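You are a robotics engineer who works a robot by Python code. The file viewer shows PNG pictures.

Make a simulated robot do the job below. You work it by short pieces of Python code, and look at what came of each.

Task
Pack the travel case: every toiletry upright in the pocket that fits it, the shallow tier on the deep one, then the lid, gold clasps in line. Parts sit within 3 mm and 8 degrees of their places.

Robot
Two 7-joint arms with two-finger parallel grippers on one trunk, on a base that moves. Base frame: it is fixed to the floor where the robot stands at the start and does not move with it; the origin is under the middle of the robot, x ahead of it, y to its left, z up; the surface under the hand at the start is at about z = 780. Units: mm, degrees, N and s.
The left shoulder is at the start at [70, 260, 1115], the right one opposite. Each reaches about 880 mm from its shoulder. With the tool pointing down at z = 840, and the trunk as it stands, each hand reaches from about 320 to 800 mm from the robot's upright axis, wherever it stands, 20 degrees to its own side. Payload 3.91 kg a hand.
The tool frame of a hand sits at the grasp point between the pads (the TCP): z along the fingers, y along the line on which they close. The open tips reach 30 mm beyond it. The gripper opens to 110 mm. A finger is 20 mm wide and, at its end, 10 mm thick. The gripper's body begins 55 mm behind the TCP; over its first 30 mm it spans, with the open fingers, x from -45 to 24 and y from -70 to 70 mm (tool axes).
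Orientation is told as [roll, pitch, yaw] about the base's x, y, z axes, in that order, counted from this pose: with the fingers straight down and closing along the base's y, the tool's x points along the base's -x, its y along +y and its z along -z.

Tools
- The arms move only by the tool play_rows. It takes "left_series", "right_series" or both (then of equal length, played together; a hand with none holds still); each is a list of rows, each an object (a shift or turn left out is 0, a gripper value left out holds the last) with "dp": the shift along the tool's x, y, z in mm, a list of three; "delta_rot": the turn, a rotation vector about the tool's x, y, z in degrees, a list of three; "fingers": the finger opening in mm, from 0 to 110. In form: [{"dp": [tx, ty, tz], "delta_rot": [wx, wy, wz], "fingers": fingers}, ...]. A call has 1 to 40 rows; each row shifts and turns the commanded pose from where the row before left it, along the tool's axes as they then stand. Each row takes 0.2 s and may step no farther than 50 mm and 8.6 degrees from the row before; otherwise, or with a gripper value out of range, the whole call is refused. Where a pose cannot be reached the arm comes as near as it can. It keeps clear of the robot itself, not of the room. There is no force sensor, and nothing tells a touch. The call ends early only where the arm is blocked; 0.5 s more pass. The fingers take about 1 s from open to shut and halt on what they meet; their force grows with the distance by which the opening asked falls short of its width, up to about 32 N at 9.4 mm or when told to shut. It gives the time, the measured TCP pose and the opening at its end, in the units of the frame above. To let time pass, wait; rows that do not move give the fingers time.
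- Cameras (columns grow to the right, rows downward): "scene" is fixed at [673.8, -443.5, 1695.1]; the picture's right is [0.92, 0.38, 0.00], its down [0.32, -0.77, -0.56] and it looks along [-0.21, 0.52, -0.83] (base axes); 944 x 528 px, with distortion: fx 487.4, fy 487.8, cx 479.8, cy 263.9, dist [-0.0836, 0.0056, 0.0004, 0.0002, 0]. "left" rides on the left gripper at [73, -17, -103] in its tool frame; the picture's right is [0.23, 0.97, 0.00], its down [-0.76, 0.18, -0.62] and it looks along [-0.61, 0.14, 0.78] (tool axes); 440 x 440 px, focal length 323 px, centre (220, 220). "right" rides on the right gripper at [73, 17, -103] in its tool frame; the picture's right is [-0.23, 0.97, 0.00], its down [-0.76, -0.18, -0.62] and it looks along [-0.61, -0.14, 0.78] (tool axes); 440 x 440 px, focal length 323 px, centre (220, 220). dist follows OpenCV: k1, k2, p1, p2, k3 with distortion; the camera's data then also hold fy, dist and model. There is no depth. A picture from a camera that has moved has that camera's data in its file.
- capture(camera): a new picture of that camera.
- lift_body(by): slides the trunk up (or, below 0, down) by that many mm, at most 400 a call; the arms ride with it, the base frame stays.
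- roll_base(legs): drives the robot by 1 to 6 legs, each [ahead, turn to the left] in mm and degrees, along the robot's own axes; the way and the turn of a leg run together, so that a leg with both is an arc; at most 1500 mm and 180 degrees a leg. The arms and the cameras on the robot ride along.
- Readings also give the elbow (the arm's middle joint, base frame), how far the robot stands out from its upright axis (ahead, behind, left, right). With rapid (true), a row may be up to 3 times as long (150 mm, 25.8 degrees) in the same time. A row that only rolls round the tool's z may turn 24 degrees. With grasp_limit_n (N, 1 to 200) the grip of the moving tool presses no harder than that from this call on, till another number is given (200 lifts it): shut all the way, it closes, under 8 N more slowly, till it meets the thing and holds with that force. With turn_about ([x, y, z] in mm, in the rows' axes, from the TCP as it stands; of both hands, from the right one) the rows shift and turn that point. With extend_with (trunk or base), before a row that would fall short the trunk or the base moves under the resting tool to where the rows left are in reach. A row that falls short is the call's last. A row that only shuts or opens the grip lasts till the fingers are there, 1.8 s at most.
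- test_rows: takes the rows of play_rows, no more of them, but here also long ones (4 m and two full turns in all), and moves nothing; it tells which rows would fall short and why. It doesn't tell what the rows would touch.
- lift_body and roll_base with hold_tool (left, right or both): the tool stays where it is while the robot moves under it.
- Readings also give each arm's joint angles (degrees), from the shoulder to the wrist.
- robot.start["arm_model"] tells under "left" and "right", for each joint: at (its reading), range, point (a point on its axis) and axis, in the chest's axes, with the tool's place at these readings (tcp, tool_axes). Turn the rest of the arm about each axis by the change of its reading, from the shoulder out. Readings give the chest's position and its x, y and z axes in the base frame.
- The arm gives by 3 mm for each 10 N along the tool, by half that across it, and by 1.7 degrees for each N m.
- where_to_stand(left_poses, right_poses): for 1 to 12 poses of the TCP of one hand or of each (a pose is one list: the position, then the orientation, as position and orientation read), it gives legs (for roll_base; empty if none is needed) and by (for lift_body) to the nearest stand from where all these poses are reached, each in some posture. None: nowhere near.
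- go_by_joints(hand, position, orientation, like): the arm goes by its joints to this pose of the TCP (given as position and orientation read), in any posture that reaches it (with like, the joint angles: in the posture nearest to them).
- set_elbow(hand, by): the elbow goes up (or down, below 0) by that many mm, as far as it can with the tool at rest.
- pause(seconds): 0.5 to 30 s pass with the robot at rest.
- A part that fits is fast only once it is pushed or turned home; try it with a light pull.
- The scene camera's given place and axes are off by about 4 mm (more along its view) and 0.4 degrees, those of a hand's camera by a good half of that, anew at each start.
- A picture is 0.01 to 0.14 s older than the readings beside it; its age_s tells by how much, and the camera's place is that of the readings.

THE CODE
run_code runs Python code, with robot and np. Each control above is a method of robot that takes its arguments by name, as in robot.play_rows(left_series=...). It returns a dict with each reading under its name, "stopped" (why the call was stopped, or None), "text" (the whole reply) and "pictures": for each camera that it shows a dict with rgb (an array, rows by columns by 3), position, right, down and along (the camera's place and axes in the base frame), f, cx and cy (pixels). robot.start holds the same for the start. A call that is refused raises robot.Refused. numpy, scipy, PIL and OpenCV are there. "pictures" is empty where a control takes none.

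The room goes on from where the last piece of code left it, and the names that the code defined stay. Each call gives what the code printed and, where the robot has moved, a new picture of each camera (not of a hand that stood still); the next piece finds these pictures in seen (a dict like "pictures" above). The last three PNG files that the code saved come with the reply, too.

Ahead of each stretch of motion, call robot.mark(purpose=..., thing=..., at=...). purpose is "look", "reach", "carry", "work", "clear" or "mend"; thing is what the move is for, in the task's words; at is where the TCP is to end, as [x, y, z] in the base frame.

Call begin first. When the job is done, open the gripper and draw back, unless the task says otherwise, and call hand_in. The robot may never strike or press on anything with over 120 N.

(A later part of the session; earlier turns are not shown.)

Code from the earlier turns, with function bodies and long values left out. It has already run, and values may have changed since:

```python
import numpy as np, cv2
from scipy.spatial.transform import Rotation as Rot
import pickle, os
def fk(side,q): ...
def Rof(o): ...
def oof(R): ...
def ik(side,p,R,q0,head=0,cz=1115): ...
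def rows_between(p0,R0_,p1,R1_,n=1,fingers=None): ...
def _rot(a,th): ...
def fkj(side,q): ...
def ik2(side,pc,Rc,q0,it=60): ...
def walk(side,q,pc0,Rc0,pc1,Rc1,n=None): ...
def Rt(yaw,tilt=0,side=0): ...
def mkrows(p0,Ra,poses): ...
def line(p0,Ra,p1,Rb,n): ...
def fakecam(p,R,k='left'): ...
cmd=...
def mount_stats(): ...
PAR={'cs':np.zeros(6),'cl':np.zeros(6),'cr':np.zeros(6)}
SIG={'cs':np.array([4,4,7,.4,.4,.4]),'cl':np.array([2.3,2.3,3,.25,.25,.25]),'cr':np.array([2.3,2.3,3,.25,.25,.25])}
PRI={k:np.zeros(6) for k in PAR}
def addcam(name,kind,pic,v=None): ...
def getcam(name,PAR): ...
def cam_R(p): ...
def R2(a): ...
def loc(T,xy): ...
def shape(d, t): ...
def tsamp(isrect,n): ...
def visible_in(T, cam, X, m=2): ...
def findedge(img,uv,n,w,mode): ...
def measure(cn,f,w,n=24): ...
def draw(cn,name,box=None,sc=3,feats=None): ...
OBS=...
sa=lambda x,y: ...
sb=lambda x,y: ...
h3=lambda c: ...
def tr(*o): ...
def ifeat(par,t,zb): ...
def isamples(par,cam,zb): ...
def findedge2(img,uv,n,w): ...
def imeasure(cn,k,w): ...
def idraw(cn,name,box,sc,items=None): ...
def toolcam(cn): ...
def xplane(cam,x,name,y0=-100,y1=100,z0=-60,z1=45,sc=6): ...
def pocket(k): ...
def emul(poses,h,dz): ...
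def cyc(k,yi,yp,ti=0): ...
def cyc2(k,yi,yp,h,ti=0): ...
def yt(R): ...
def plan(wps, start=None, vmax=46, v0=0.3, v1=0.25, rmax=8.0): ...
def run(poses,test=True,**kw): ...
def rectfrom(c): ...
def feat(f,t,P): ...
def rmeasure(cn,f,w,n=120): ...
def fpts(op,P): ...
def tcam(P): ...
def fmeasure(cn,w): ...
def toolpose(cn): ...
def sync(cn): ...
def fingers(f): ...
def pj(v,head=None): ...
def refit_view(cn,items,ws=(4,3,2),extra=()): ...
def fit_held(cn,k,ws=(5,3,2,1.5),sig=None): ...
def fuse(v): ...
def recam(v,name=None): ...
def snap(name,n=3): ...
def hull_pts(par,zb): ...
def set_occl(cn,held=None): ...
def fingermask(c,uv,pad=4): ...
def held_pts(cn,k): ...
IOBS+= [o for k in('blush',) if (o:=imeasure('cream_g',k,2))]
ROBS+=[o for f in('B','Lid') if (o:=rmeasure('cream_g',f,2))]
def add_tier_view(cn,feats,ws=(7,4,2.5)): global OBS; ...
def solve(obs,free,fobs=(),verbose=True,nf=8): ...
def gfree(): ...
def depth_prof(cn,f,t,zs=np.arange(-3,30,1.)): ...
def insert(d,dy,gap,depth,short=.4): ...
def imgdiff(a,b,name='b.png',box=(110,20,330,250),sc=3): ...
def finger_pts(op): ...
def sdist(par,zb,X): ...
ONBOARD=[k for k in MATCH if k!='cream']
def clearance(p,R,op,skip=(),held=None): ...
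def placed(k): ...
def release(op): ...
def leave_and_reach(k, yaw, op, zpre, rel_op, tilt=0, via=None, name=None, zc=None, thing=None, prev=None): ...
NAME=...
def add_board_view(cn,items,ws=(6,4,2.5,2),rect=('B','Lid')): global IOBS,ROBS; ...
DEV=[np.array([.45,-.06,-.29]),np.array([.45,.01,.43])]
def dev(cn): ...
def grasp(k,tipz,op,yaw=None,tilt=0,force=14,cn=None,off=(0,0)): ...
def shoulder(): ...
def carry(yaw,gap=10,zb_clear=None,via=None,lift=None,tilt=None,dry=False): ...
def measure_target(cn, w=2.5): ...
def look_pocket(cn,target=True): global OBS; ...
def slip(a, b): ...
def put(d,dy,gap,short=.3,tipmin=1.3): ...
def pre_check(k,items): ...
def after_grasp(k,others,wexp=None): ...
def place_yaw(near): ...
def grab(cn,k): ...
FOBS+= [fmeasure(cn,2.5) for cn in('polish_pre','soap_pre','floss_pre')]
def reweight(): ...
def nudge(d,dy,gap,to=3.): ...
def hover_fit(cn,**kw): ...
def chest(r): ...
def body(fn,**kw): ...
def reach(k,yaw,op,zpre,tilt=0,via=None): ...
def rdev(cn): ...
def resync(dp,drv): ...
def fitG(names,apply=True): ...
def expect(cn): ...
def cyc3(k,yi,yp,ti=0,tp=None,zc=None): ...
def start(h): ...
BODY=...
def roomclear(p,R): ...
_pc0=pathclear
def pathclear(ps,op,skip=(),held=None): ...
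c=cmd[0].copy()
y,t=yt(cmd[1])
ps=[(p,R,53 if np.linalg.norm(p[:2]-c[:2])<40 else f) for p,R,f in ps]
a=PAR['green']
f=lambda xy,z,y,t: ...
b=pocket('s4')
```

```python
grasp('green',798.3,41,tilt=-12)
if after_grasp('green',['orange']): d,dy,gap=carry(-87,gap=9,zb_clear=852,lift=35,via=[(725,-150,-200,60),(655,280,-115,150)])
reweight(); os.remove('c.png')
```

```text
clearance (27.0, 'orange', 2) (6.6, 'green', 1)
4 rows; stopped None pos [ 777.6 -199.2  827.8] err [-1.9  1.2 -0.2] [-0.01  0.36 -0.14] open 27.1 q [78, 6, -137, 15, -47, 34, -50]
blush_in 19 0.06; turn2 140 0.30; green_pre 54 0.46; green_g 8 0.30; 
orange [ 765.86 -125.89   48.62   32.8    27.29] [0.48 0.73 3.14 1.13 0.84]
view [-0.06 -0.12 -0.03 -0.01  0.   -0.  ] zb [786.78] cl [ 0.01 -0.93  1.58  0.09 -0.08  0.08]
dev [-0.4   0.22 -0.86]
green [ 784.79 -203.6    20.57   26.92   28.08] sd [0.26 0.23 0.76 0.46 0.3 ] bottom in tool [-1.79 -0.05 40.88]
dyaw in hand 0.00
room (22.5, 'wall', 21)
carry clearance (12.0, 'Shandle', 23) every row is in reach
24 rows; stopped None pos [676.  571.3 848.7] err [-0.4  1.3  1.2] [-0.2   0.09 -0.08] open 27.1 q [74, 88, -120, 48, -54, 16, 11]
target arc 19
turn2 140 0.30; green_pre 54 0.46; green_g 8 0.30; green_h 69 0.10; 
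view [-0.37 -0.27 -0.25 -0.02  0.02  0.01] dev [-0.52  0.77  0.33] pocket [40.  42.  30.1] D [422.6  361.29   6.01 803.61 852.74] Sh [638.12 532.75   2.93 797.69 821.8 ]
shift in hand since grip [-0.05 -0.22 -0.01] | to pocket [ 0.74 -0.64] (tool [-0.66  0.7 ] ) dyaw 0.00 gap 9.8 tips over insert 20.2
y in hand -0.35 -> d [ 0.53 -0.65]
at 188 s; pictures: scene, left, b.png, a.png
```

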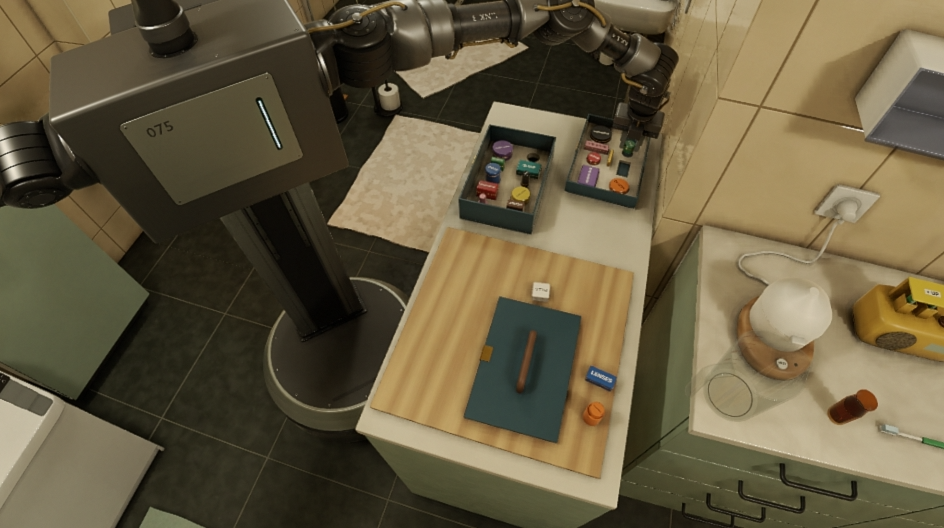

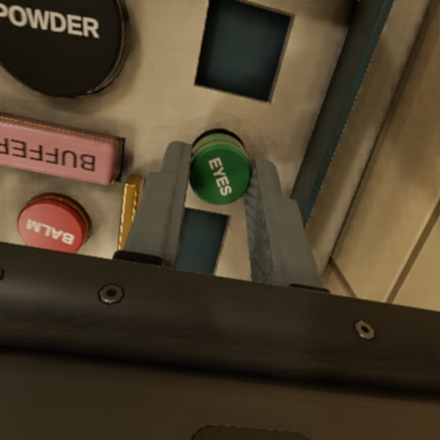

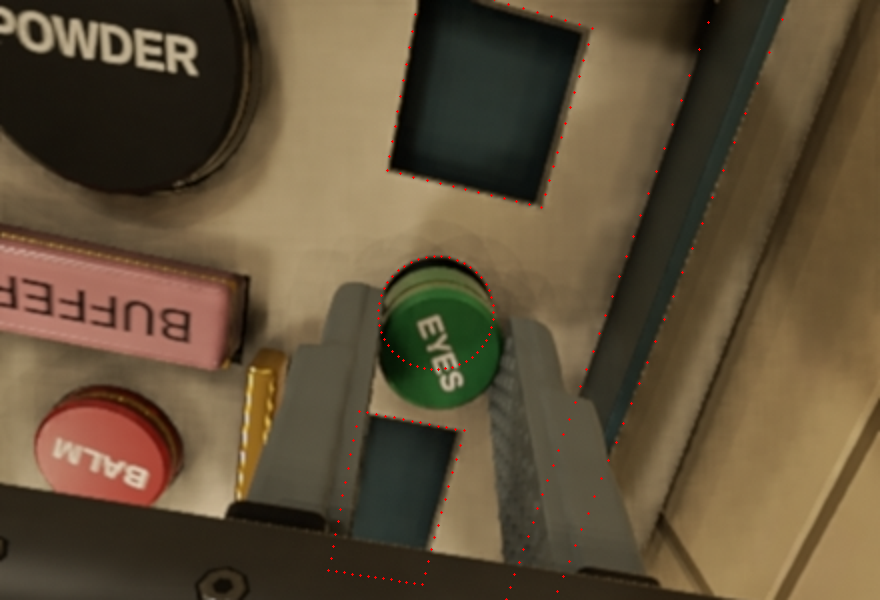

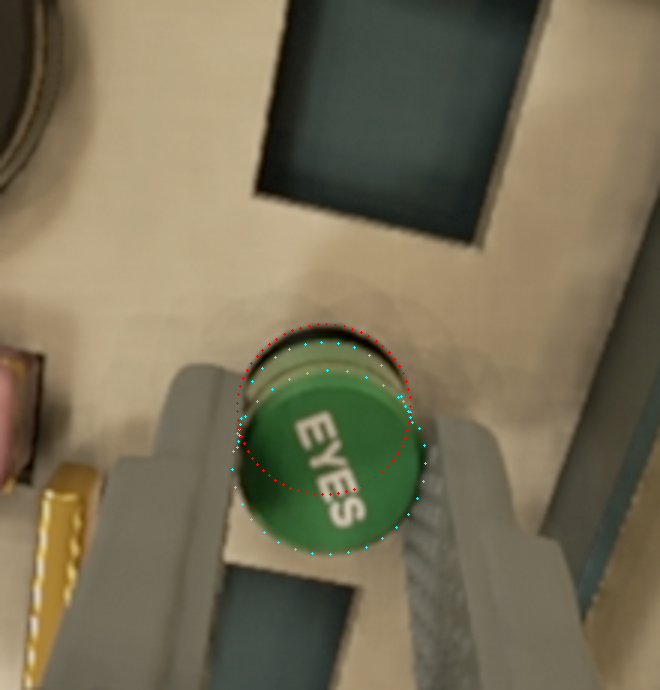

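```python
ok=put(d,dy,gap)
if ok:
    leave_and_reach('pills',PAR['pills'][3]-90,49,857,34,zc=880); pre_check('pills',['pills']); reweight()
    c=cmd[0]; pk_=pocket('s2'); print(dev('pills_pre').round(2),rdev('pills_pre'))
    print(robot.test_rows(left_series=mkrows(cmd[0],cmd[1],[([c[0],c[1],826],cmd[1],None),([c[0],c[1],875],cmd[1],None),([*pk_[:2],875],Rt(-87),None),([*pk_[:2],829],Rt(-87),None),([*pk_[:2],875],Rt(-87),None)]))['text'])
```

```text
short of floor 0.4
4 rows; stopped None pos [677.3 571.6 831.2] err [0.6 1.9 0.7] [-0.2   0.09 -0.08] open 27.1 q [70, 86, -122, 47, -50, 20, 15]
in: bottom vs pocket [ 1.04  0.64 -6.77] dev [0.67 1.02 0.79] slip px [0.99 0.   0.  ] opening 27.1
room (23.1, 'wall', 0)
room (22.2, 'wall', 0)
path clearance (7.8, 'Shandle', 0) own (2.5, 'green*', 0)
1 rows; stopped None pos [677.2 571.7 831.1] err [0.5 2.  0.6] [-0.2   0.09 -0.08] open 33.9 q [70, 86, -122, 47, -49, 20, 15]
15 rows; stopped None pos [592.9  90.1 856.7] err [-1.2  0.2 -0.3] [ 0.15  0.24 -0.4 ] open 49.2 q [85, 65, -110, 111, -68, -10, 96]
green_g 8 0.33; green_h 69 0.09; green_in 44 0.12; pills_pre 57 0.52; 
pills [594.14  89.73  19.64  13.66  34.76  34.8 ] [0.22 0.23 0.48 0.7  0.32 0.3 ]
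view [-0.46 -0.38 -0.84 -0.02  0.03 -0.01] zb [786.69] cl [ 0.04 -0.99  1.49  0.09 -0.07  0.07]
moved [ 0.  -0.2  0.1  0.3  0.2 -0.2]
[-0.68  0.73  0.15] (array([ 0.06,  0.19, -0.24]), array([ 0.15,  0.24, -0.4 ]), array([ 0.02,  0.27, -0.25]))
every row is in reach
at 194 s; pictures: scene, left, c.png, a.png
```

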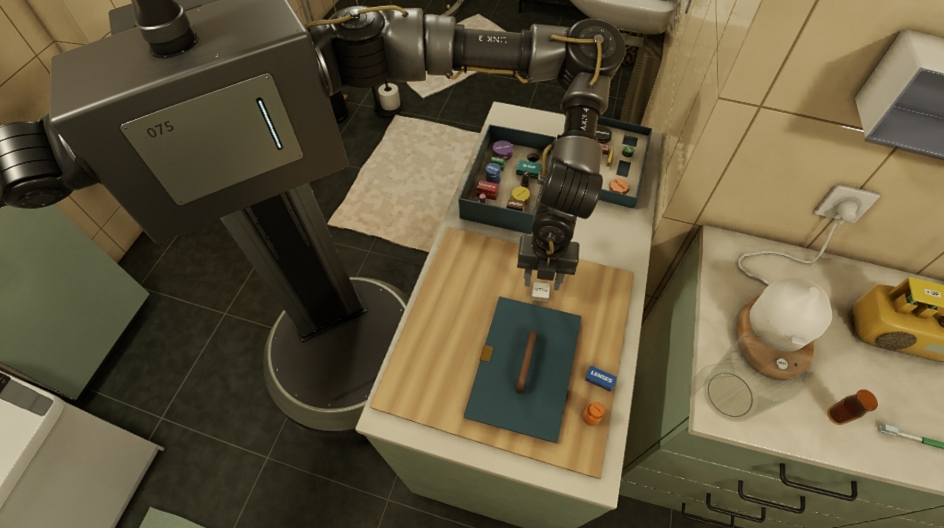

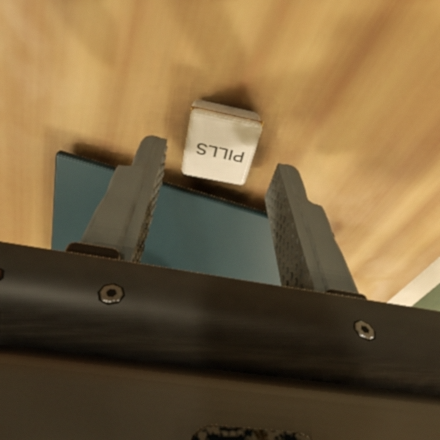

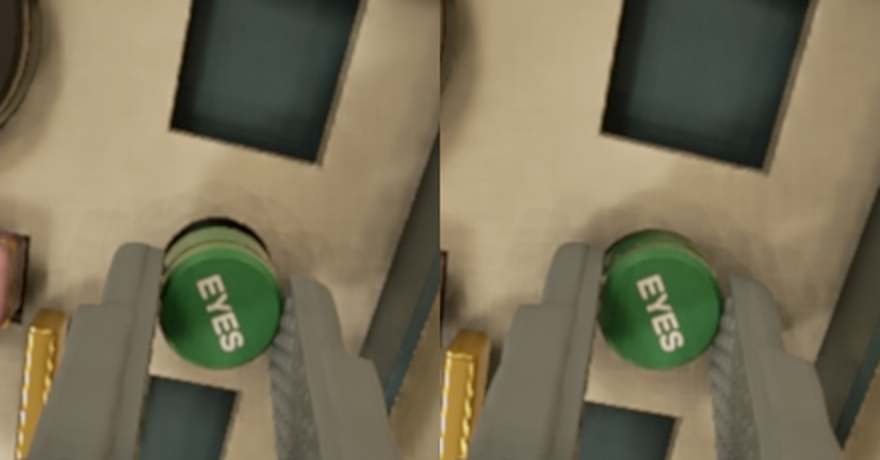

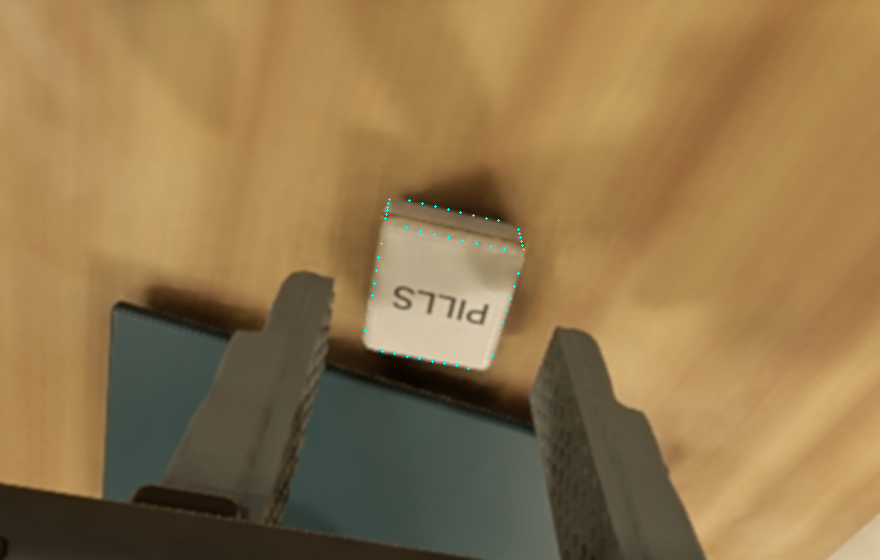

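```python
grasp('pills',796.8,49,yaw=PAR['pills'][3]-90)
if after_grasp('pills',[]): d,dy,gap=carry(place_yaw(-87),gap=9,zb_clear=842,lift=35)
reweight(); os.remove('c.png'); os.remove('b.png'); print(PAR['s2'])
```

```text
clearance (19.5, 'lid', 2) (6.9, 'pills', 1)
4 rows; stopped None pos [594.   89.7 827.8] err [-0.5  0.5  1. ] [ 0.07  0.12 -0.16] open 35.4 q [81, 64, -110, 108, -64, -12, 94]
green_h 69 0.09; green_in 44 0.12; pills_pre 57 0.90; pills_g 5 0.07; 
view [-0.4  -0.   -0.24 -0.    0.03  0.  ] zb [786.66] cl [ 0.03 -1.    1.48  0.09 -0.07  0.07]
dev [-0.33 -0.11  0.43]
pills [593.94  88.49  19.53  13.54  35.42  34.88] sd [0.25 0.24 0.49 0.81 0.34 0.35] bottom in tool [-0.59 -0.32 40.56]
fitted yaw in hand off by -0.04
dyaw in hand 90.00
room (18.2, 'wall', 15)
carry clearance (13.6, 'lid', 0) every row is in reach
17 rows; stopped None pos [673.6 627.4 845.9] err [-0.1 -0.  -1.4] [ 0.01 -0.2  -0.14] open 35.4 q [36, 80, -120, 20, -13, 61, 36]
target arc 18
green_in 44 0.11; pills_pre 57 1.02; pills_g 5 0.08; pills_h 26 0.05; 
view [ 0.83 -0.74 -0.24 -0.04 -0.05 -0.02] dev [ 0.96  1.1  -0.85] pocket [40.1 92.4 38.1 38. ] D [422.66 361.3    5.99 803.84 853.02] Sh [638.1  532.55   2.94 797.96 822.05]
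shift in hand since grip [ 0.27 -0.07  0.  ] | to pocket [-1.06 -1.33] (tool [-1.28 -1.13] ) dyaw 0.04 gap 7.9 tips over insert 18.5
dyaw by pads 0.10
y in hand -0.27 -> d [-1.32 -1.34]
[40.07272346 92.41349941 38.08849221 37.98179815]
at 200 s; pictures: scene, left, a.png
```

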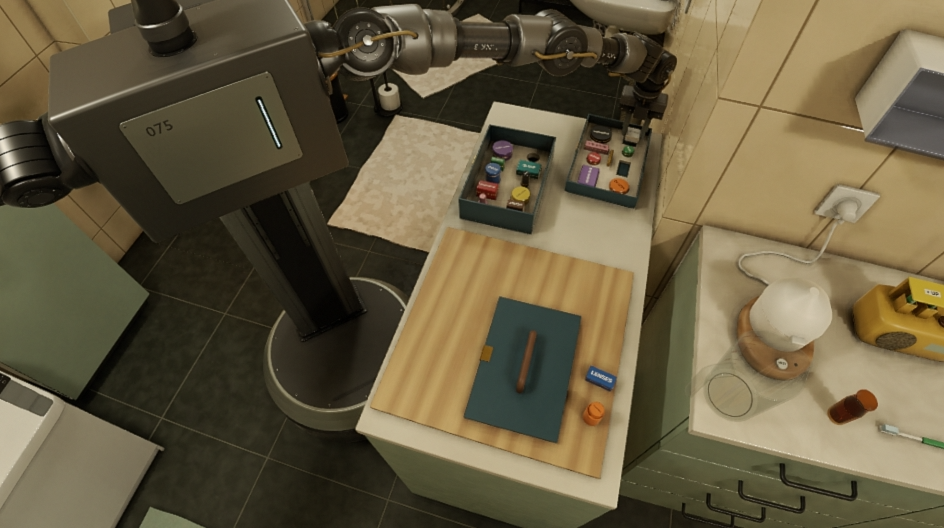

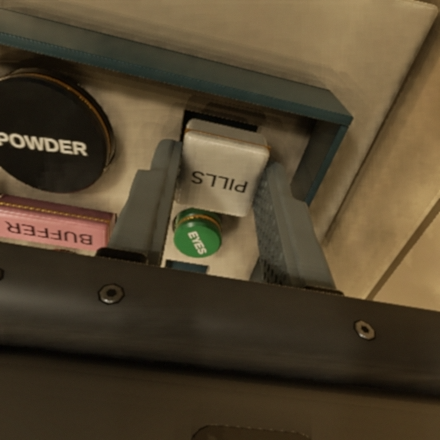

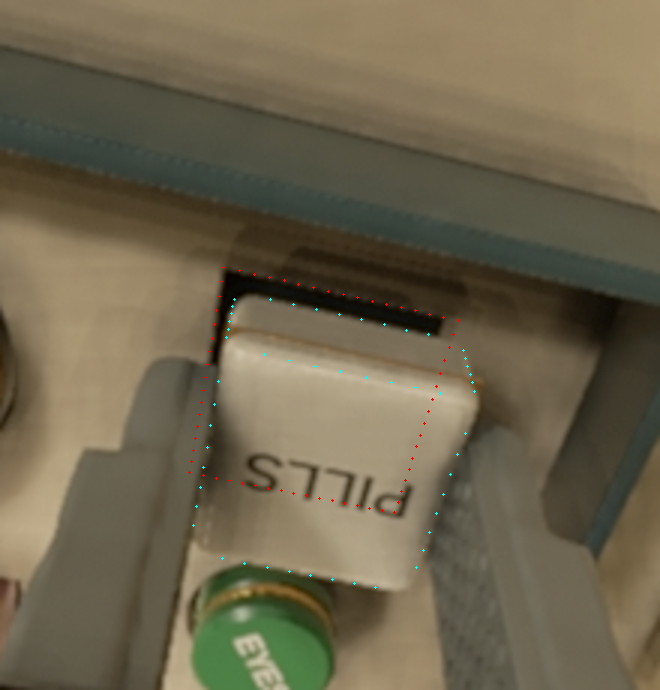

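```python
d,dy,gap=nudge(d+[0,-.15],dy,gap); d=d+[0,-.15]
ok=False
if np.linalg.norm(d)<1.3: ok=put(d,dy,gap)
os.remove('b.png'); print(ok)
```

```text
3 rows; stopped None pos [673.6 627.7 841.5] err [ 0.7  1.4 -0.5] [-0.09 -0.2  -0.02] open 35.4 q [35, 79, -119, 20, -12, 60, 36]
pills_pre 57 1.02; pills_g 5 0.08; pills_h 26 0.05; pills_h2 11 0.11; 
view [ 0.05 -0.28 -0.02 -0.02 -0.   -0.  ] dev [ 0.33  0.54 -0.49] pocket [40.1 92.4 38.1 38. ] D [422.68 361.3    5.99 803.93 853.11] Sh [638.1  532.51   2.94 798.06 822.15]
shift in hand since grip [ 0.26 -0.01 -0.  ] | to pocket [0.43 0.37] (tool [0.35 0.45] ) dyaw -0.10 gap 2.9 tips over insert 13.5
dyaw by pads -0.04
y in hand -0.25 -> d [0.19 0.36]
short of floor 0.3
4 rows; stopped None pos [673.2 626.3 831.4] err [-0.  -0.4  0.2] [-0.09 -0.2   0.03] open 35.4 q [28, 77, -115, 17, -8, 62, 40]
Traceback (most recent call last):
  File "code70", line 4, in <module>
    if np.linalg.norm(d)<1.3: ok=put(d,dy,gap)
                                 ~~~^^^^^^^^^^
  File "code34", line 23, in put
    ob=[o for f in F if (o:=measure(c2,f,w,32))]; solve(ob,['v'+c2],verbose=False,nf=4)
                                                  ~~~~~^^^^^^^^^^^^^^^^^^^^^^^^^^^^^^^^
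  File "code25", line 29, in solve
    r=np.concatenate(r0); W=np.concatenate([np.full(len(a),1/q**2) for a,q in zip(r0,sg)])/(1+(r/(1.5 if it<2 else .6))**2)
ValueError: need at least one array to concatenate
at 202 s; pictures: scene, left, b.png, a.png
```

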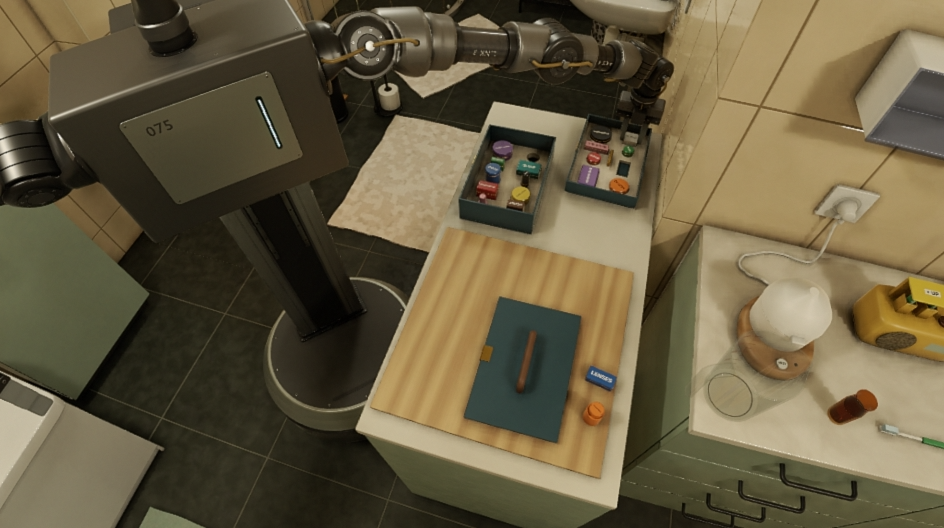

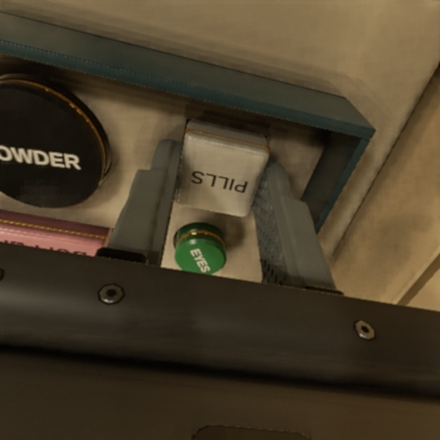

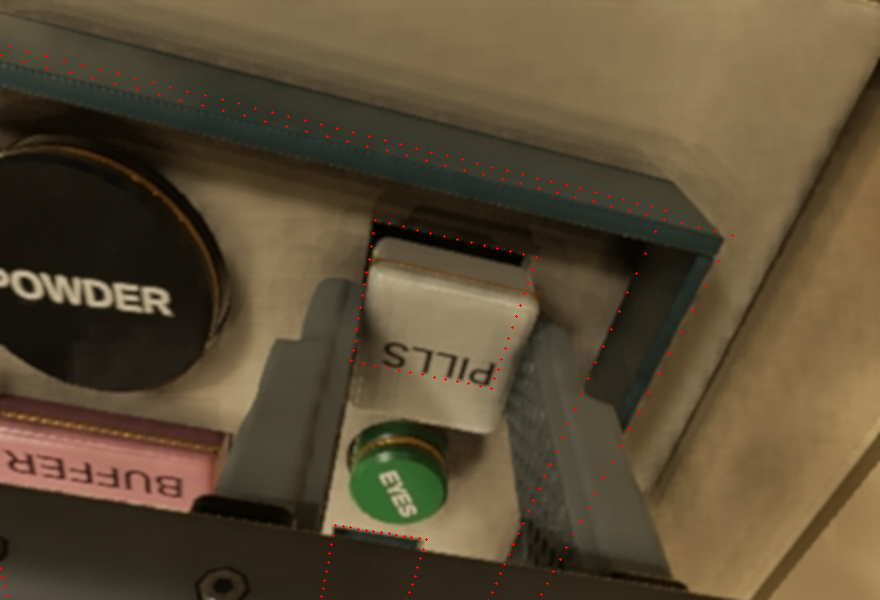

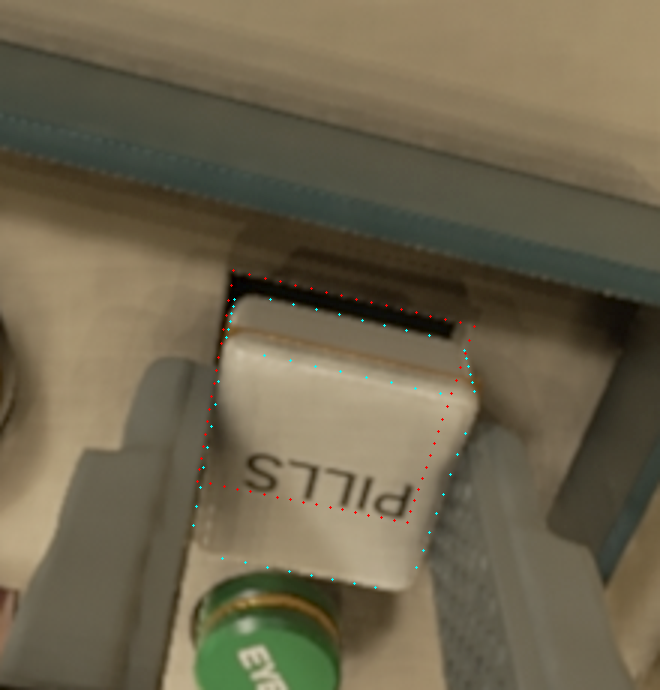

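```python
s_=slip('pills_h2','pills_in'); print('slip',s_)
_solve1=solve
def solve(obs,free,fobs=(),**kw):
    if not obs and not fobs: return {k:np.zeros(len(PAR[k])) for k in free}
    return _solve1(obs,free,fobs,**kw)
assert np.hypot(*s_[1:])<1.3
a=PAR['lens']
leave_and_reach('lens',a[3],41,855,42,zc=878,via=[([668,330,878],-70,0,150)]); pre_check('lens',['lens','orange']); reweight()
c=cmd[0]; pk_=pocket('s6'); print(dev('lens_pre').round(2),rdev('lens_pre'))
print(robot.test_rows(left_series=mkrows(cmd[0],cmd[1],[([c[0],c[1],826],cmd[1],None),([c[0],c[1],875],cmd[1],None),([*pk_[:2],875],Rt(-87),None),([*pk_[:2],829],Rt(-87),None),([*pk_[:2],875],Rt(-87),None)]))['text'])
```

```text
slip [0.99 0.   0.  ]
room (19.6, 'wall', 0)
room (18.8, 'wall', 0)
path clearance (12.8, 'Shwall', 0) own (3.1, 'pills*', 0)
1 rows; stopped None pos [673.5 626.2 831.7] err [ 0.3 -0.5  0.5] [-0.09 -0.11  0.03] open 42.1 q [28, 77, -114, 16, -8, 62, 40]
19 rows; stopped None pos [761.5 -48.  854.1] err [-0.8  1.7 -0.9] [-0.09  0.11 -0.09] open 41.2 q [82, 33, -104, 45, -72, 8, 138]
pills_h 26 0.05; pills_h2 11 0.11; lens_pre 111 0.42; 
lens [762.53 -49.57  16.41  -4.35  53.08  26.34] [0.45 0.46 1.02 0.9  0.59 0.54]
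orange [ 766.   -125.83   47.68   32.59   27.28] [0.39 0.43 0.81 0.59 0.43]
view [ 0.01 -0.25 -0.44 -0.02 -0.05  0.06] zb [786.9] cl [ 0.08 -0.89  1.25  0.1  -0.07  0.07]
moved [ 0.3  0.2 -0.7  0.6  0.2  0.1]
[-0.69  0.87  0.03] (array([-0.08,  0.09, -0.01]), array([-0.09,  0.11, -0.09]), array([-0.15,  0.11, -0.18]))
every row is in reach
at 208 s; pictures: scene, left, a.png
```

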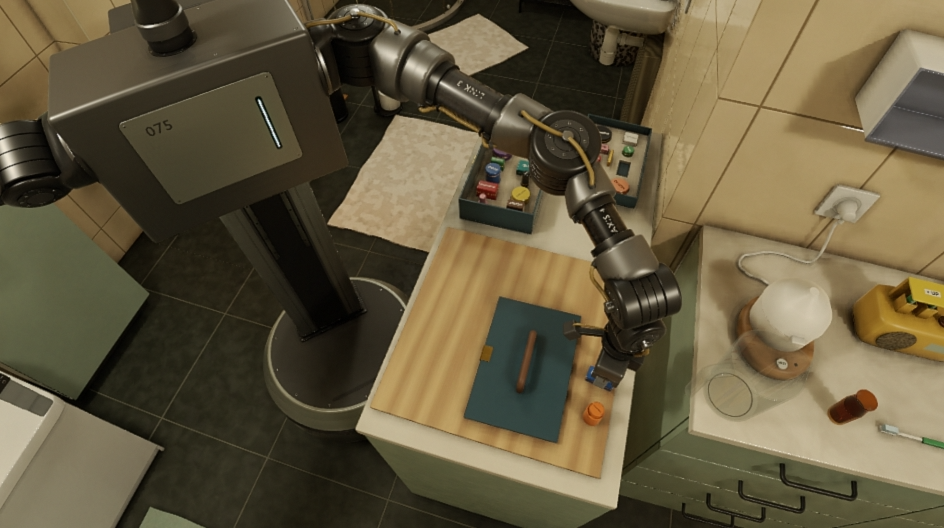

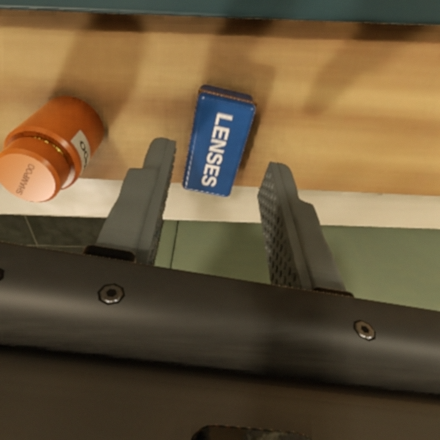

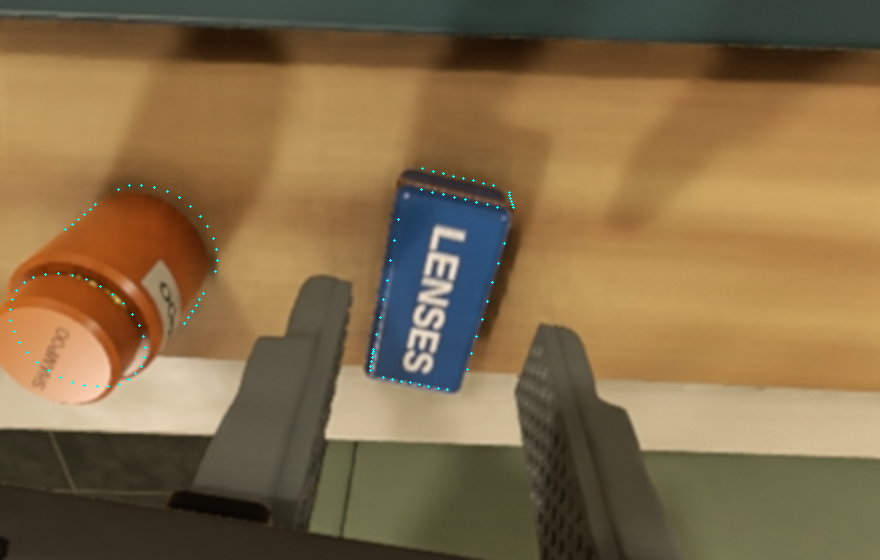

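```python
PAR['orange']=np.array([765.5,-126.5,55,31.3,25.5]); PRI['orange']=PAR['orange'].copy(); SIG['orange']=np.array([5,5,3,1.,2])
PAR['lens'][2]=18.5
for w in(4,3,2):
    for k,cs in(('orange',['S','turn2','lens_pre']),('lens',['S','turn2','lens_pre'])):
        IOBS[:]=[o for o in IOBS if o['f']!=k]+[o for cn in cs if (o:=imeasure(cn,k,min(w,2) if cn=='S' else w))]
        solve([o for o in IOBS if o['f']==k],[k],verbose=False)
reweight(); FOBS+=[fmeasure(cn,2.5) for cn in('turn1','lip_pre','blue_pre','powder_pre','balm_pre','blush_pre','buffer_pre','eye_pre','pills_pre','lens_pre','wax_pre')]
SIG['fin']=np.array([.5,.1])
sd=solve(OBS+IOBS+ROBS,gfree(),FOBS,nf=4)
for k in ['cl','fin','zb','D','Sh','dim','orange','lens','Lid']: print(k,PAR[k].round(2),sd[k].round(2))
idraw('lens_pre','a.png',(0,60,300,230),4,ONBOARD)
```

```text
pills_h 26 0.06; pills_h2 11 0.10; lens_pre 119 0.43; 
cl [-0.07 -1.17  2.12  0.07 -0.1   0.08] [0.11 0.19 0.26 0.04 0.04 0.03]
fin [ 9.54 29.99] [0.12 0.1 ]
zb [786.16] [0.39]
D [422.58 361.23   6.02 803.19 852.3 ] [0.13 0.15 0.05 0.34 0.38]
Sh [637.96 532.54   2.96 797.27 821.31] [0.17 0.19 0.06 0.34 0.39]
dim [167.13 257.01 176.2  266.26] [0.17 0.24 0.24 0.38]
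orange [ 766.36 -127.41   55.49   31.1    25.95] [0.43 0.45 0.8  0.71 0.54]
lens [762.12 -49.64  16.9   -4.41  52.98  26.24] [0.5  0.53 1.2  1.26 0.69 0.68]
Lid [618.06 -75.59   6.3  175.94 265.31 798.49] [0.19 0.22 0.07 0.31 0.58 0.69]
at 208 s; pictures: a.png
```

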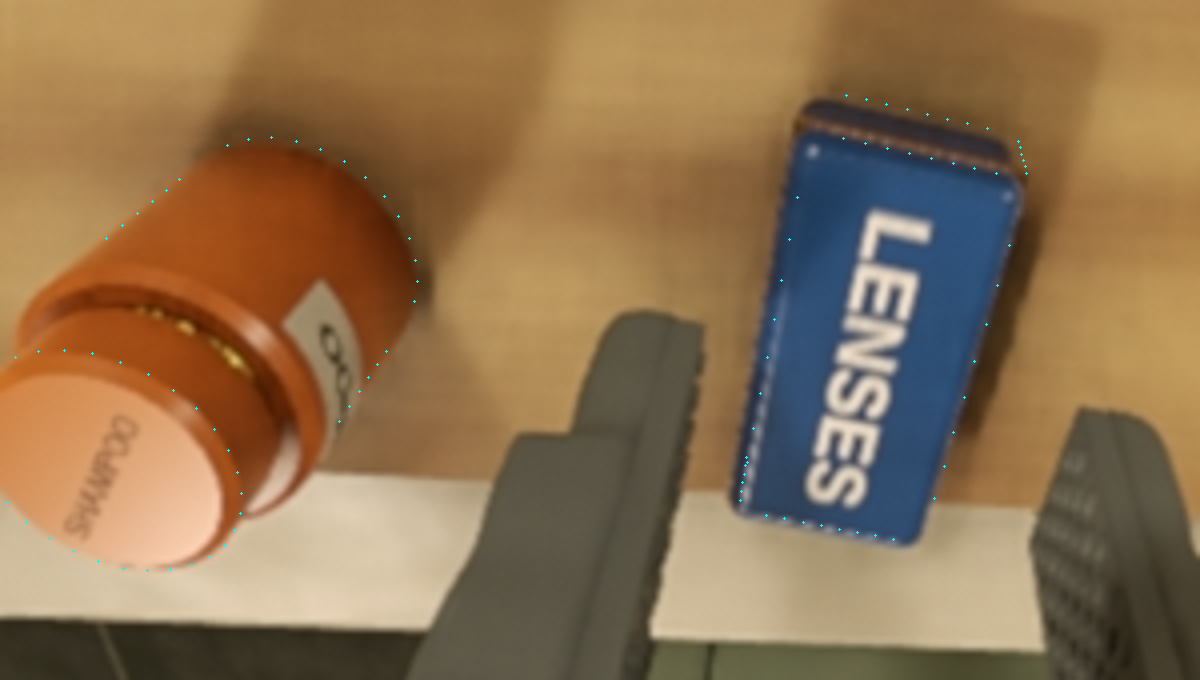

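```python
PAR['lens'][:2]+=[.5,-.7]; PAR['lens'][2]=17.5; PAR['lens'][4:]=[53.3,26.6]
DEV[:]=[dev(n) for n in('green_g','green_in','pills_g','pills_h2','lens_pre')]
grasp('lens',795.9,41,yaw=-4.8)
if after_grasp('lens',['orange']): d,dy,gap=carry(place_yaw(-87),gap=9,zb_clear=842,lift=35,via=[(680,300,-65,150)])
reweight(); os.remove('c.png')
```

```text
clearance (25.3, 'orange', 1) (6.5, 'lens', 1)
4 rows; stopped None pos [763.7 -51.9 826.4] err [ 0.5 -0.9  0.5] [-0.19  0.12 -0.2 ] open 27.3 q [79, 30, -105, 38, -69, 10, 135]
pills_h2 11 0.09; lens_pre 119 0.46; lens_g 50 0.58; 
orange [ 766.53 -127.52   55.3    31.23   25.83] [0.39 0.38 0.61 0.48 0.49]
view [ 0.16 -0.06 -0.42  0.01 -0.04 -0.  ] zb [785.94] cl [-0.12 -1.24  2.36  0.07 -0.11  0.08]
dev [-0.12  0.43  0.26]
lens [763.04 -50.8   17.55  -4.29  52.63  26.7 ] sd [0.26 0.38 0.47 0.97 0.36 0.39] bottom in tool [-2.000e-02 -1.100e-01  4.025e+01]
fitted yaw in hand off by 0.62
dyaw in hand 0.00
room (24.7, 'wall', 16)
carry clearance (10.8, 'Shandle', 16) every row is in reach
18 rows; stopped None pos [679.  517.5 845.2] err [-0.2  0.5 -1.1] [ 0.11 -0.19  0.23] open 27.3 q [77, 90, -119, 53, -54, 23, 13]
target arc 18
lens_pre 119 0.42; lens_g 50 0.59; lens_h 31 0.09; 
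view [ 0.09 -0.93 -0.24 -0.05 -0.01  0.01] dev [-0.28  1.16 -0.97] pocket [ 40.  -17.2  30.1  56.3] D [422.58 361.21   6.01 803.02 852.1 ] Sh [637.97 532.48   2.95 797.12 821.11]
shift in hand since grip [ 0.04 -0.39 -0.  ] | to pocket [ 0.37 -0.9 ] (tool [-0.92  0.32] ) dyaw -0.46 gap 7.9 tips over insert 18.2
dyaw by pads -0.18
y in hand -0.47 -> d [-0.07 -0.92]
at 214 s; pictures: scene, left, b.png, a.png
```

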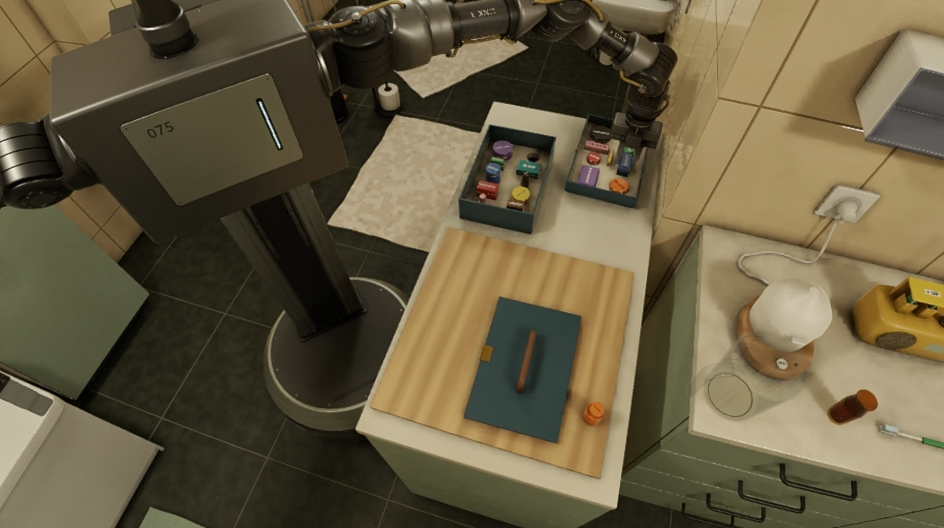

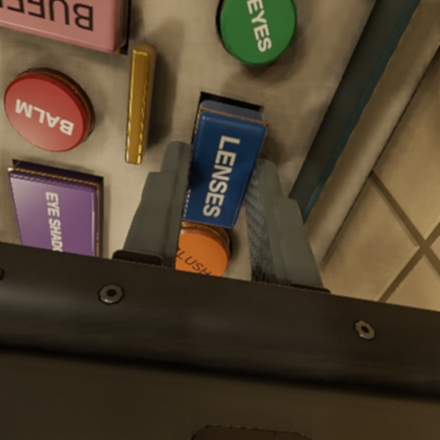

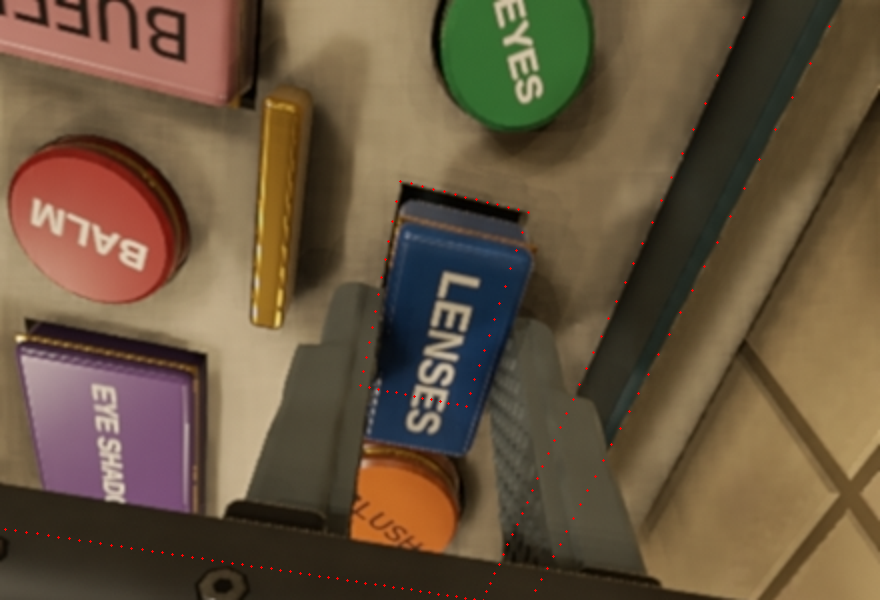

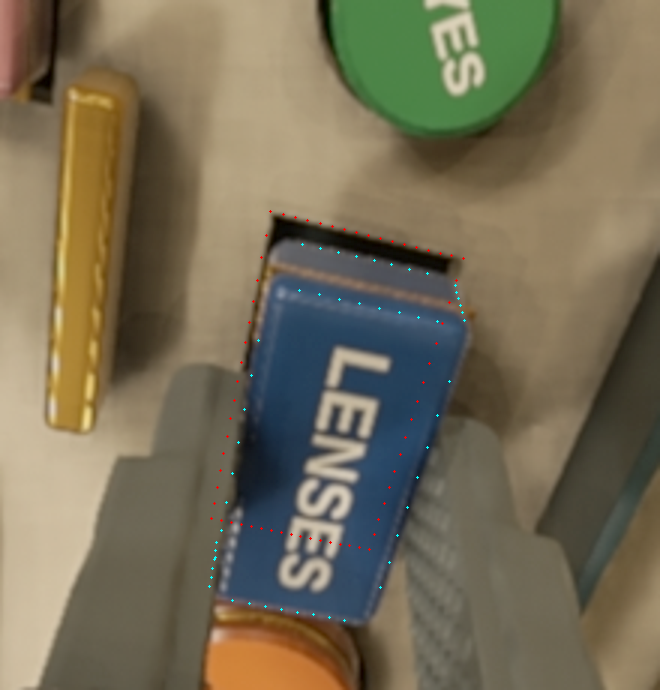

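```python
ok=put(d,dy,gap); print(ok)
a=PAR['orange']; c=cmd[0]; pk_=pocket('d2')
for y in(-90,-110):
  for zp in(888,880):
    P=[([c[0],c[1],880],cmd[1]),([690,250,890],Rt(-88)),([*a[:2],zp],Rt(y)),([*a[:2],840],Rt(y)),([*a[:2],865],Rt(y)),([720,-20,918],Rt(y)),([580,270,918],Rt(-86)),([*pk_[:2],918],Rt(-84)),([*pk_[:2],841],Rt(-84)),([*pk_[:2],900],Rt(-84))]
    print(y,zp,roomclear(np.r_[a[:2],840],Rt(y)),robot.test_rows(left_series=mkrows(cmd[0],cmd[1],[(p,R,None) for p,R in P]))['text'])
```

```text
short of floor 0.3
4 rows; stopped None pos [678.2 517.9 832. ] err [-0.9  1.5  1.8] [ 0.1  -0.1  -0.11] open 27.3 q [74, 88, -120, 53, -49, 25, 16]
in: bottom vs pocket [-0.52 -0.44 -7.01] dev [-0.7   0.51  0.16] slip px [1. 0. 0.] opening 27.3
True
-90 888 (55.6, 'jug') every row is in reach
-90 880 (55.6, 'jug') every row is in reach
-110 888 (67.2, 'jug') every row is in reach
-110 880 (67.2, 'jug') every row is in reach
at 215 s; pictures: scene, left, c.png
```

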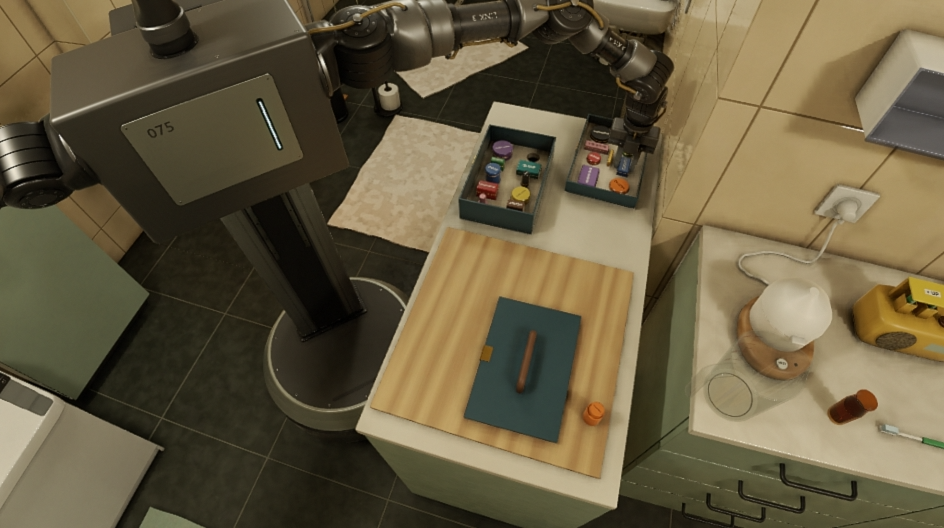

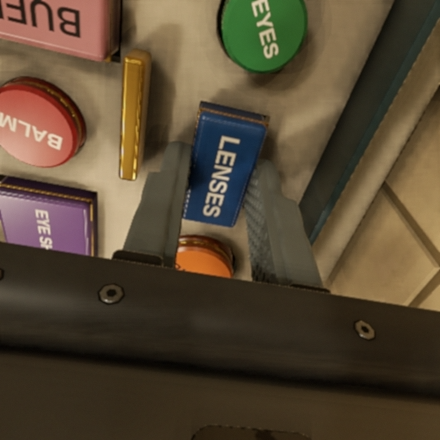

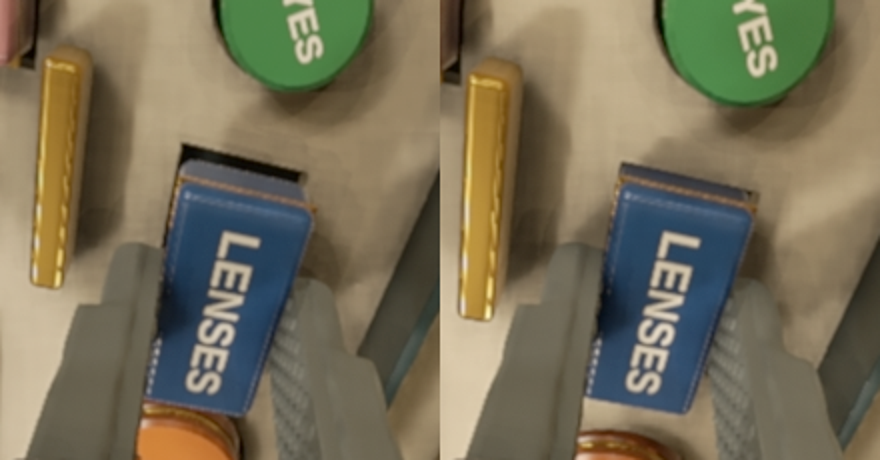

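```python
leave_and_reach('orange',-97,46,889,34,zc=886,via=[([685,280,889],-90,0,150)]); pre_check('orange',['orange']); reweight()
a=PAR['orange']; cam=getcam('orange_pre',PAR); idraw('orange_pre','a.png',(150,60,290,220),5,ONBOARD)
```

```text
room (24.9, 'wall', 0)
room (24.8, 'wall', 0)
path clearance (7.2, 'Shandle', 0) own (3.4, 'lens*', 0)
1 rows; stopped None pos [678.6 517.9 831.5] err [-0.5  1.5  1.3] [ 0.1   0.   -0.11] open 34.1 q [74, 88, -121, 53, -49, 25, 16]
18 rows; stopped None pos [ 765.8 -127.2  888.7] err [-0.7  0.3 -0.3] [-0.1   0.01 -0.  ] open 46.2 q [87, 16, -123, 26, -70, 28, 48]
lens_g 50 0.56; lens_h 31 0.08; lens_in 13 0.17; orange_pre 67 0.27; 
orange [ 766.82 -127.44   54.87   31.34   25.48] [0.31 0.34 0.57 0.46 0.35]
view [-0.51 -0.12  0.01 -0.01  0.04 -0.04] zb [785.89] cl [-0.09 -1.24  2.27  0.07 -0.1   0.07]
moved [ 0.3  0.1 -0.4  0.1 -0.4]
at 220 s; pictures: scene, left, a.png
```

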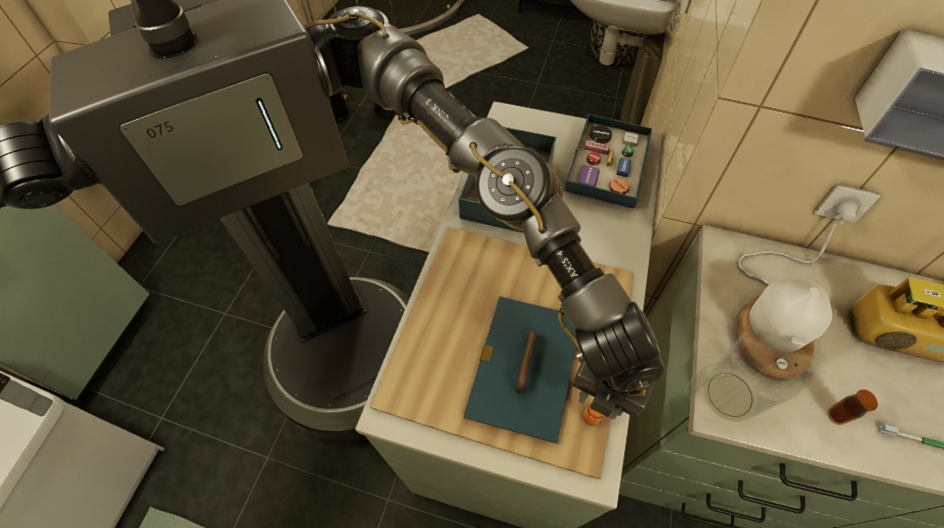

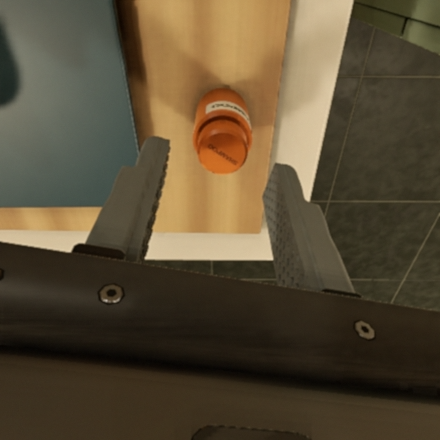

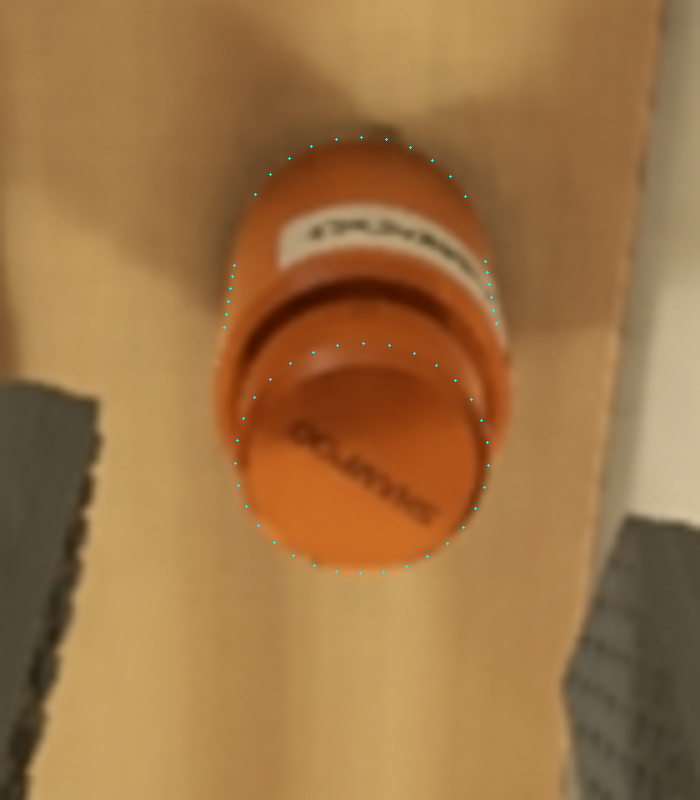

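```python
pk_=pocket('d2')
for y in(-84,-105,-115,-125): print(y,clearance(np.r_[pk_[:2],840],Rt(y),39,['orange']))
grasp('orange',809.5,46)
if after_grasp('orange',[],wexp=31.2): d,dy,gap=carry(-112,gap=11,lift=62,via=[(590,270,-105,120)])
reweight(); os.remove('c.png')
```

```text
-84 [(9.9, 'Dwall'), (23.5, 'soap*'), (23.6, 'cream*')]
-105 [(8.5, 'Dwall'), (13.6, 'soap*'), (24.0, 'cream*')]
-115 [(6.7, 'Dwall'), (9.8, 'soap*'), (26.6, 'cream*')]
-125 [(3.0, 'Dwall'), (6.6, 'soap*'), (30.3, 'cream*')]
clearance (23.2, 'lid', 3) (6.5, 'orange', 1)
5 rows; stopped None pos [ 766.8 -127.   839.3] err [-0.8  0.8 -0.4] [-0.22 -0.17 -0.1 ] open 31.0 q [81, 12, -136, 19, -60, 40, 53]
lens_h 31 0.08; lens_in 13 0.17; orange_pre 67 0.40; orange_g 5 0.62; 
view [-0.25 -0.04  0.04 -0.    0.02 -0.  ] zb [785.87] cl [-0.09 -1.24  2.26  0.07 -0.1   0.07]
dev [-0.93  0.24 -0.34]
orange [ 766.72 -128.11   54.18   31.29   25.54] sd [0.16 0.37 0.51 0.55 0.27] bottom in tool [-0.46  0.07 53.46]
dyaw in hand 0.00
carry clearance (11.8, 'Dwall', 14) every row is in reach
20 rows; stopped None pos [454.2 463.3 867.6] err [1.3 2.8 0.1] [-0.06  0.13 -0.  ] open 31.1 q [79, 124, -114, 113, -57, -6, 2]
target arc 3
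lens_in 13 0.17; orange_pre 67 0.42; orange_g 5 0.62; orange_h 3 0.23; 
view [-0.41 -0.05 -0.05 -0.    0.03  0.01] dev [-0.06  1.22 -0.13] pocket [39.7 95.7 33.9] D [422.6  361.23   6.01 803.05 852.15] Sh [638.03 532.48   2.95 797.16 821.12]
shift in hand since grip [ 0.17  0.03 -0.  ] | to pocket [-0.6  -0.81] (tool [-0.98 -0.25] ) dyaw 0.00 gap 10.9 tips over insert 34.3
y in hand 0.05 -> d [-0.57 -0.83]
at 227 s; pictures: scene, left, b.png, a.png
```

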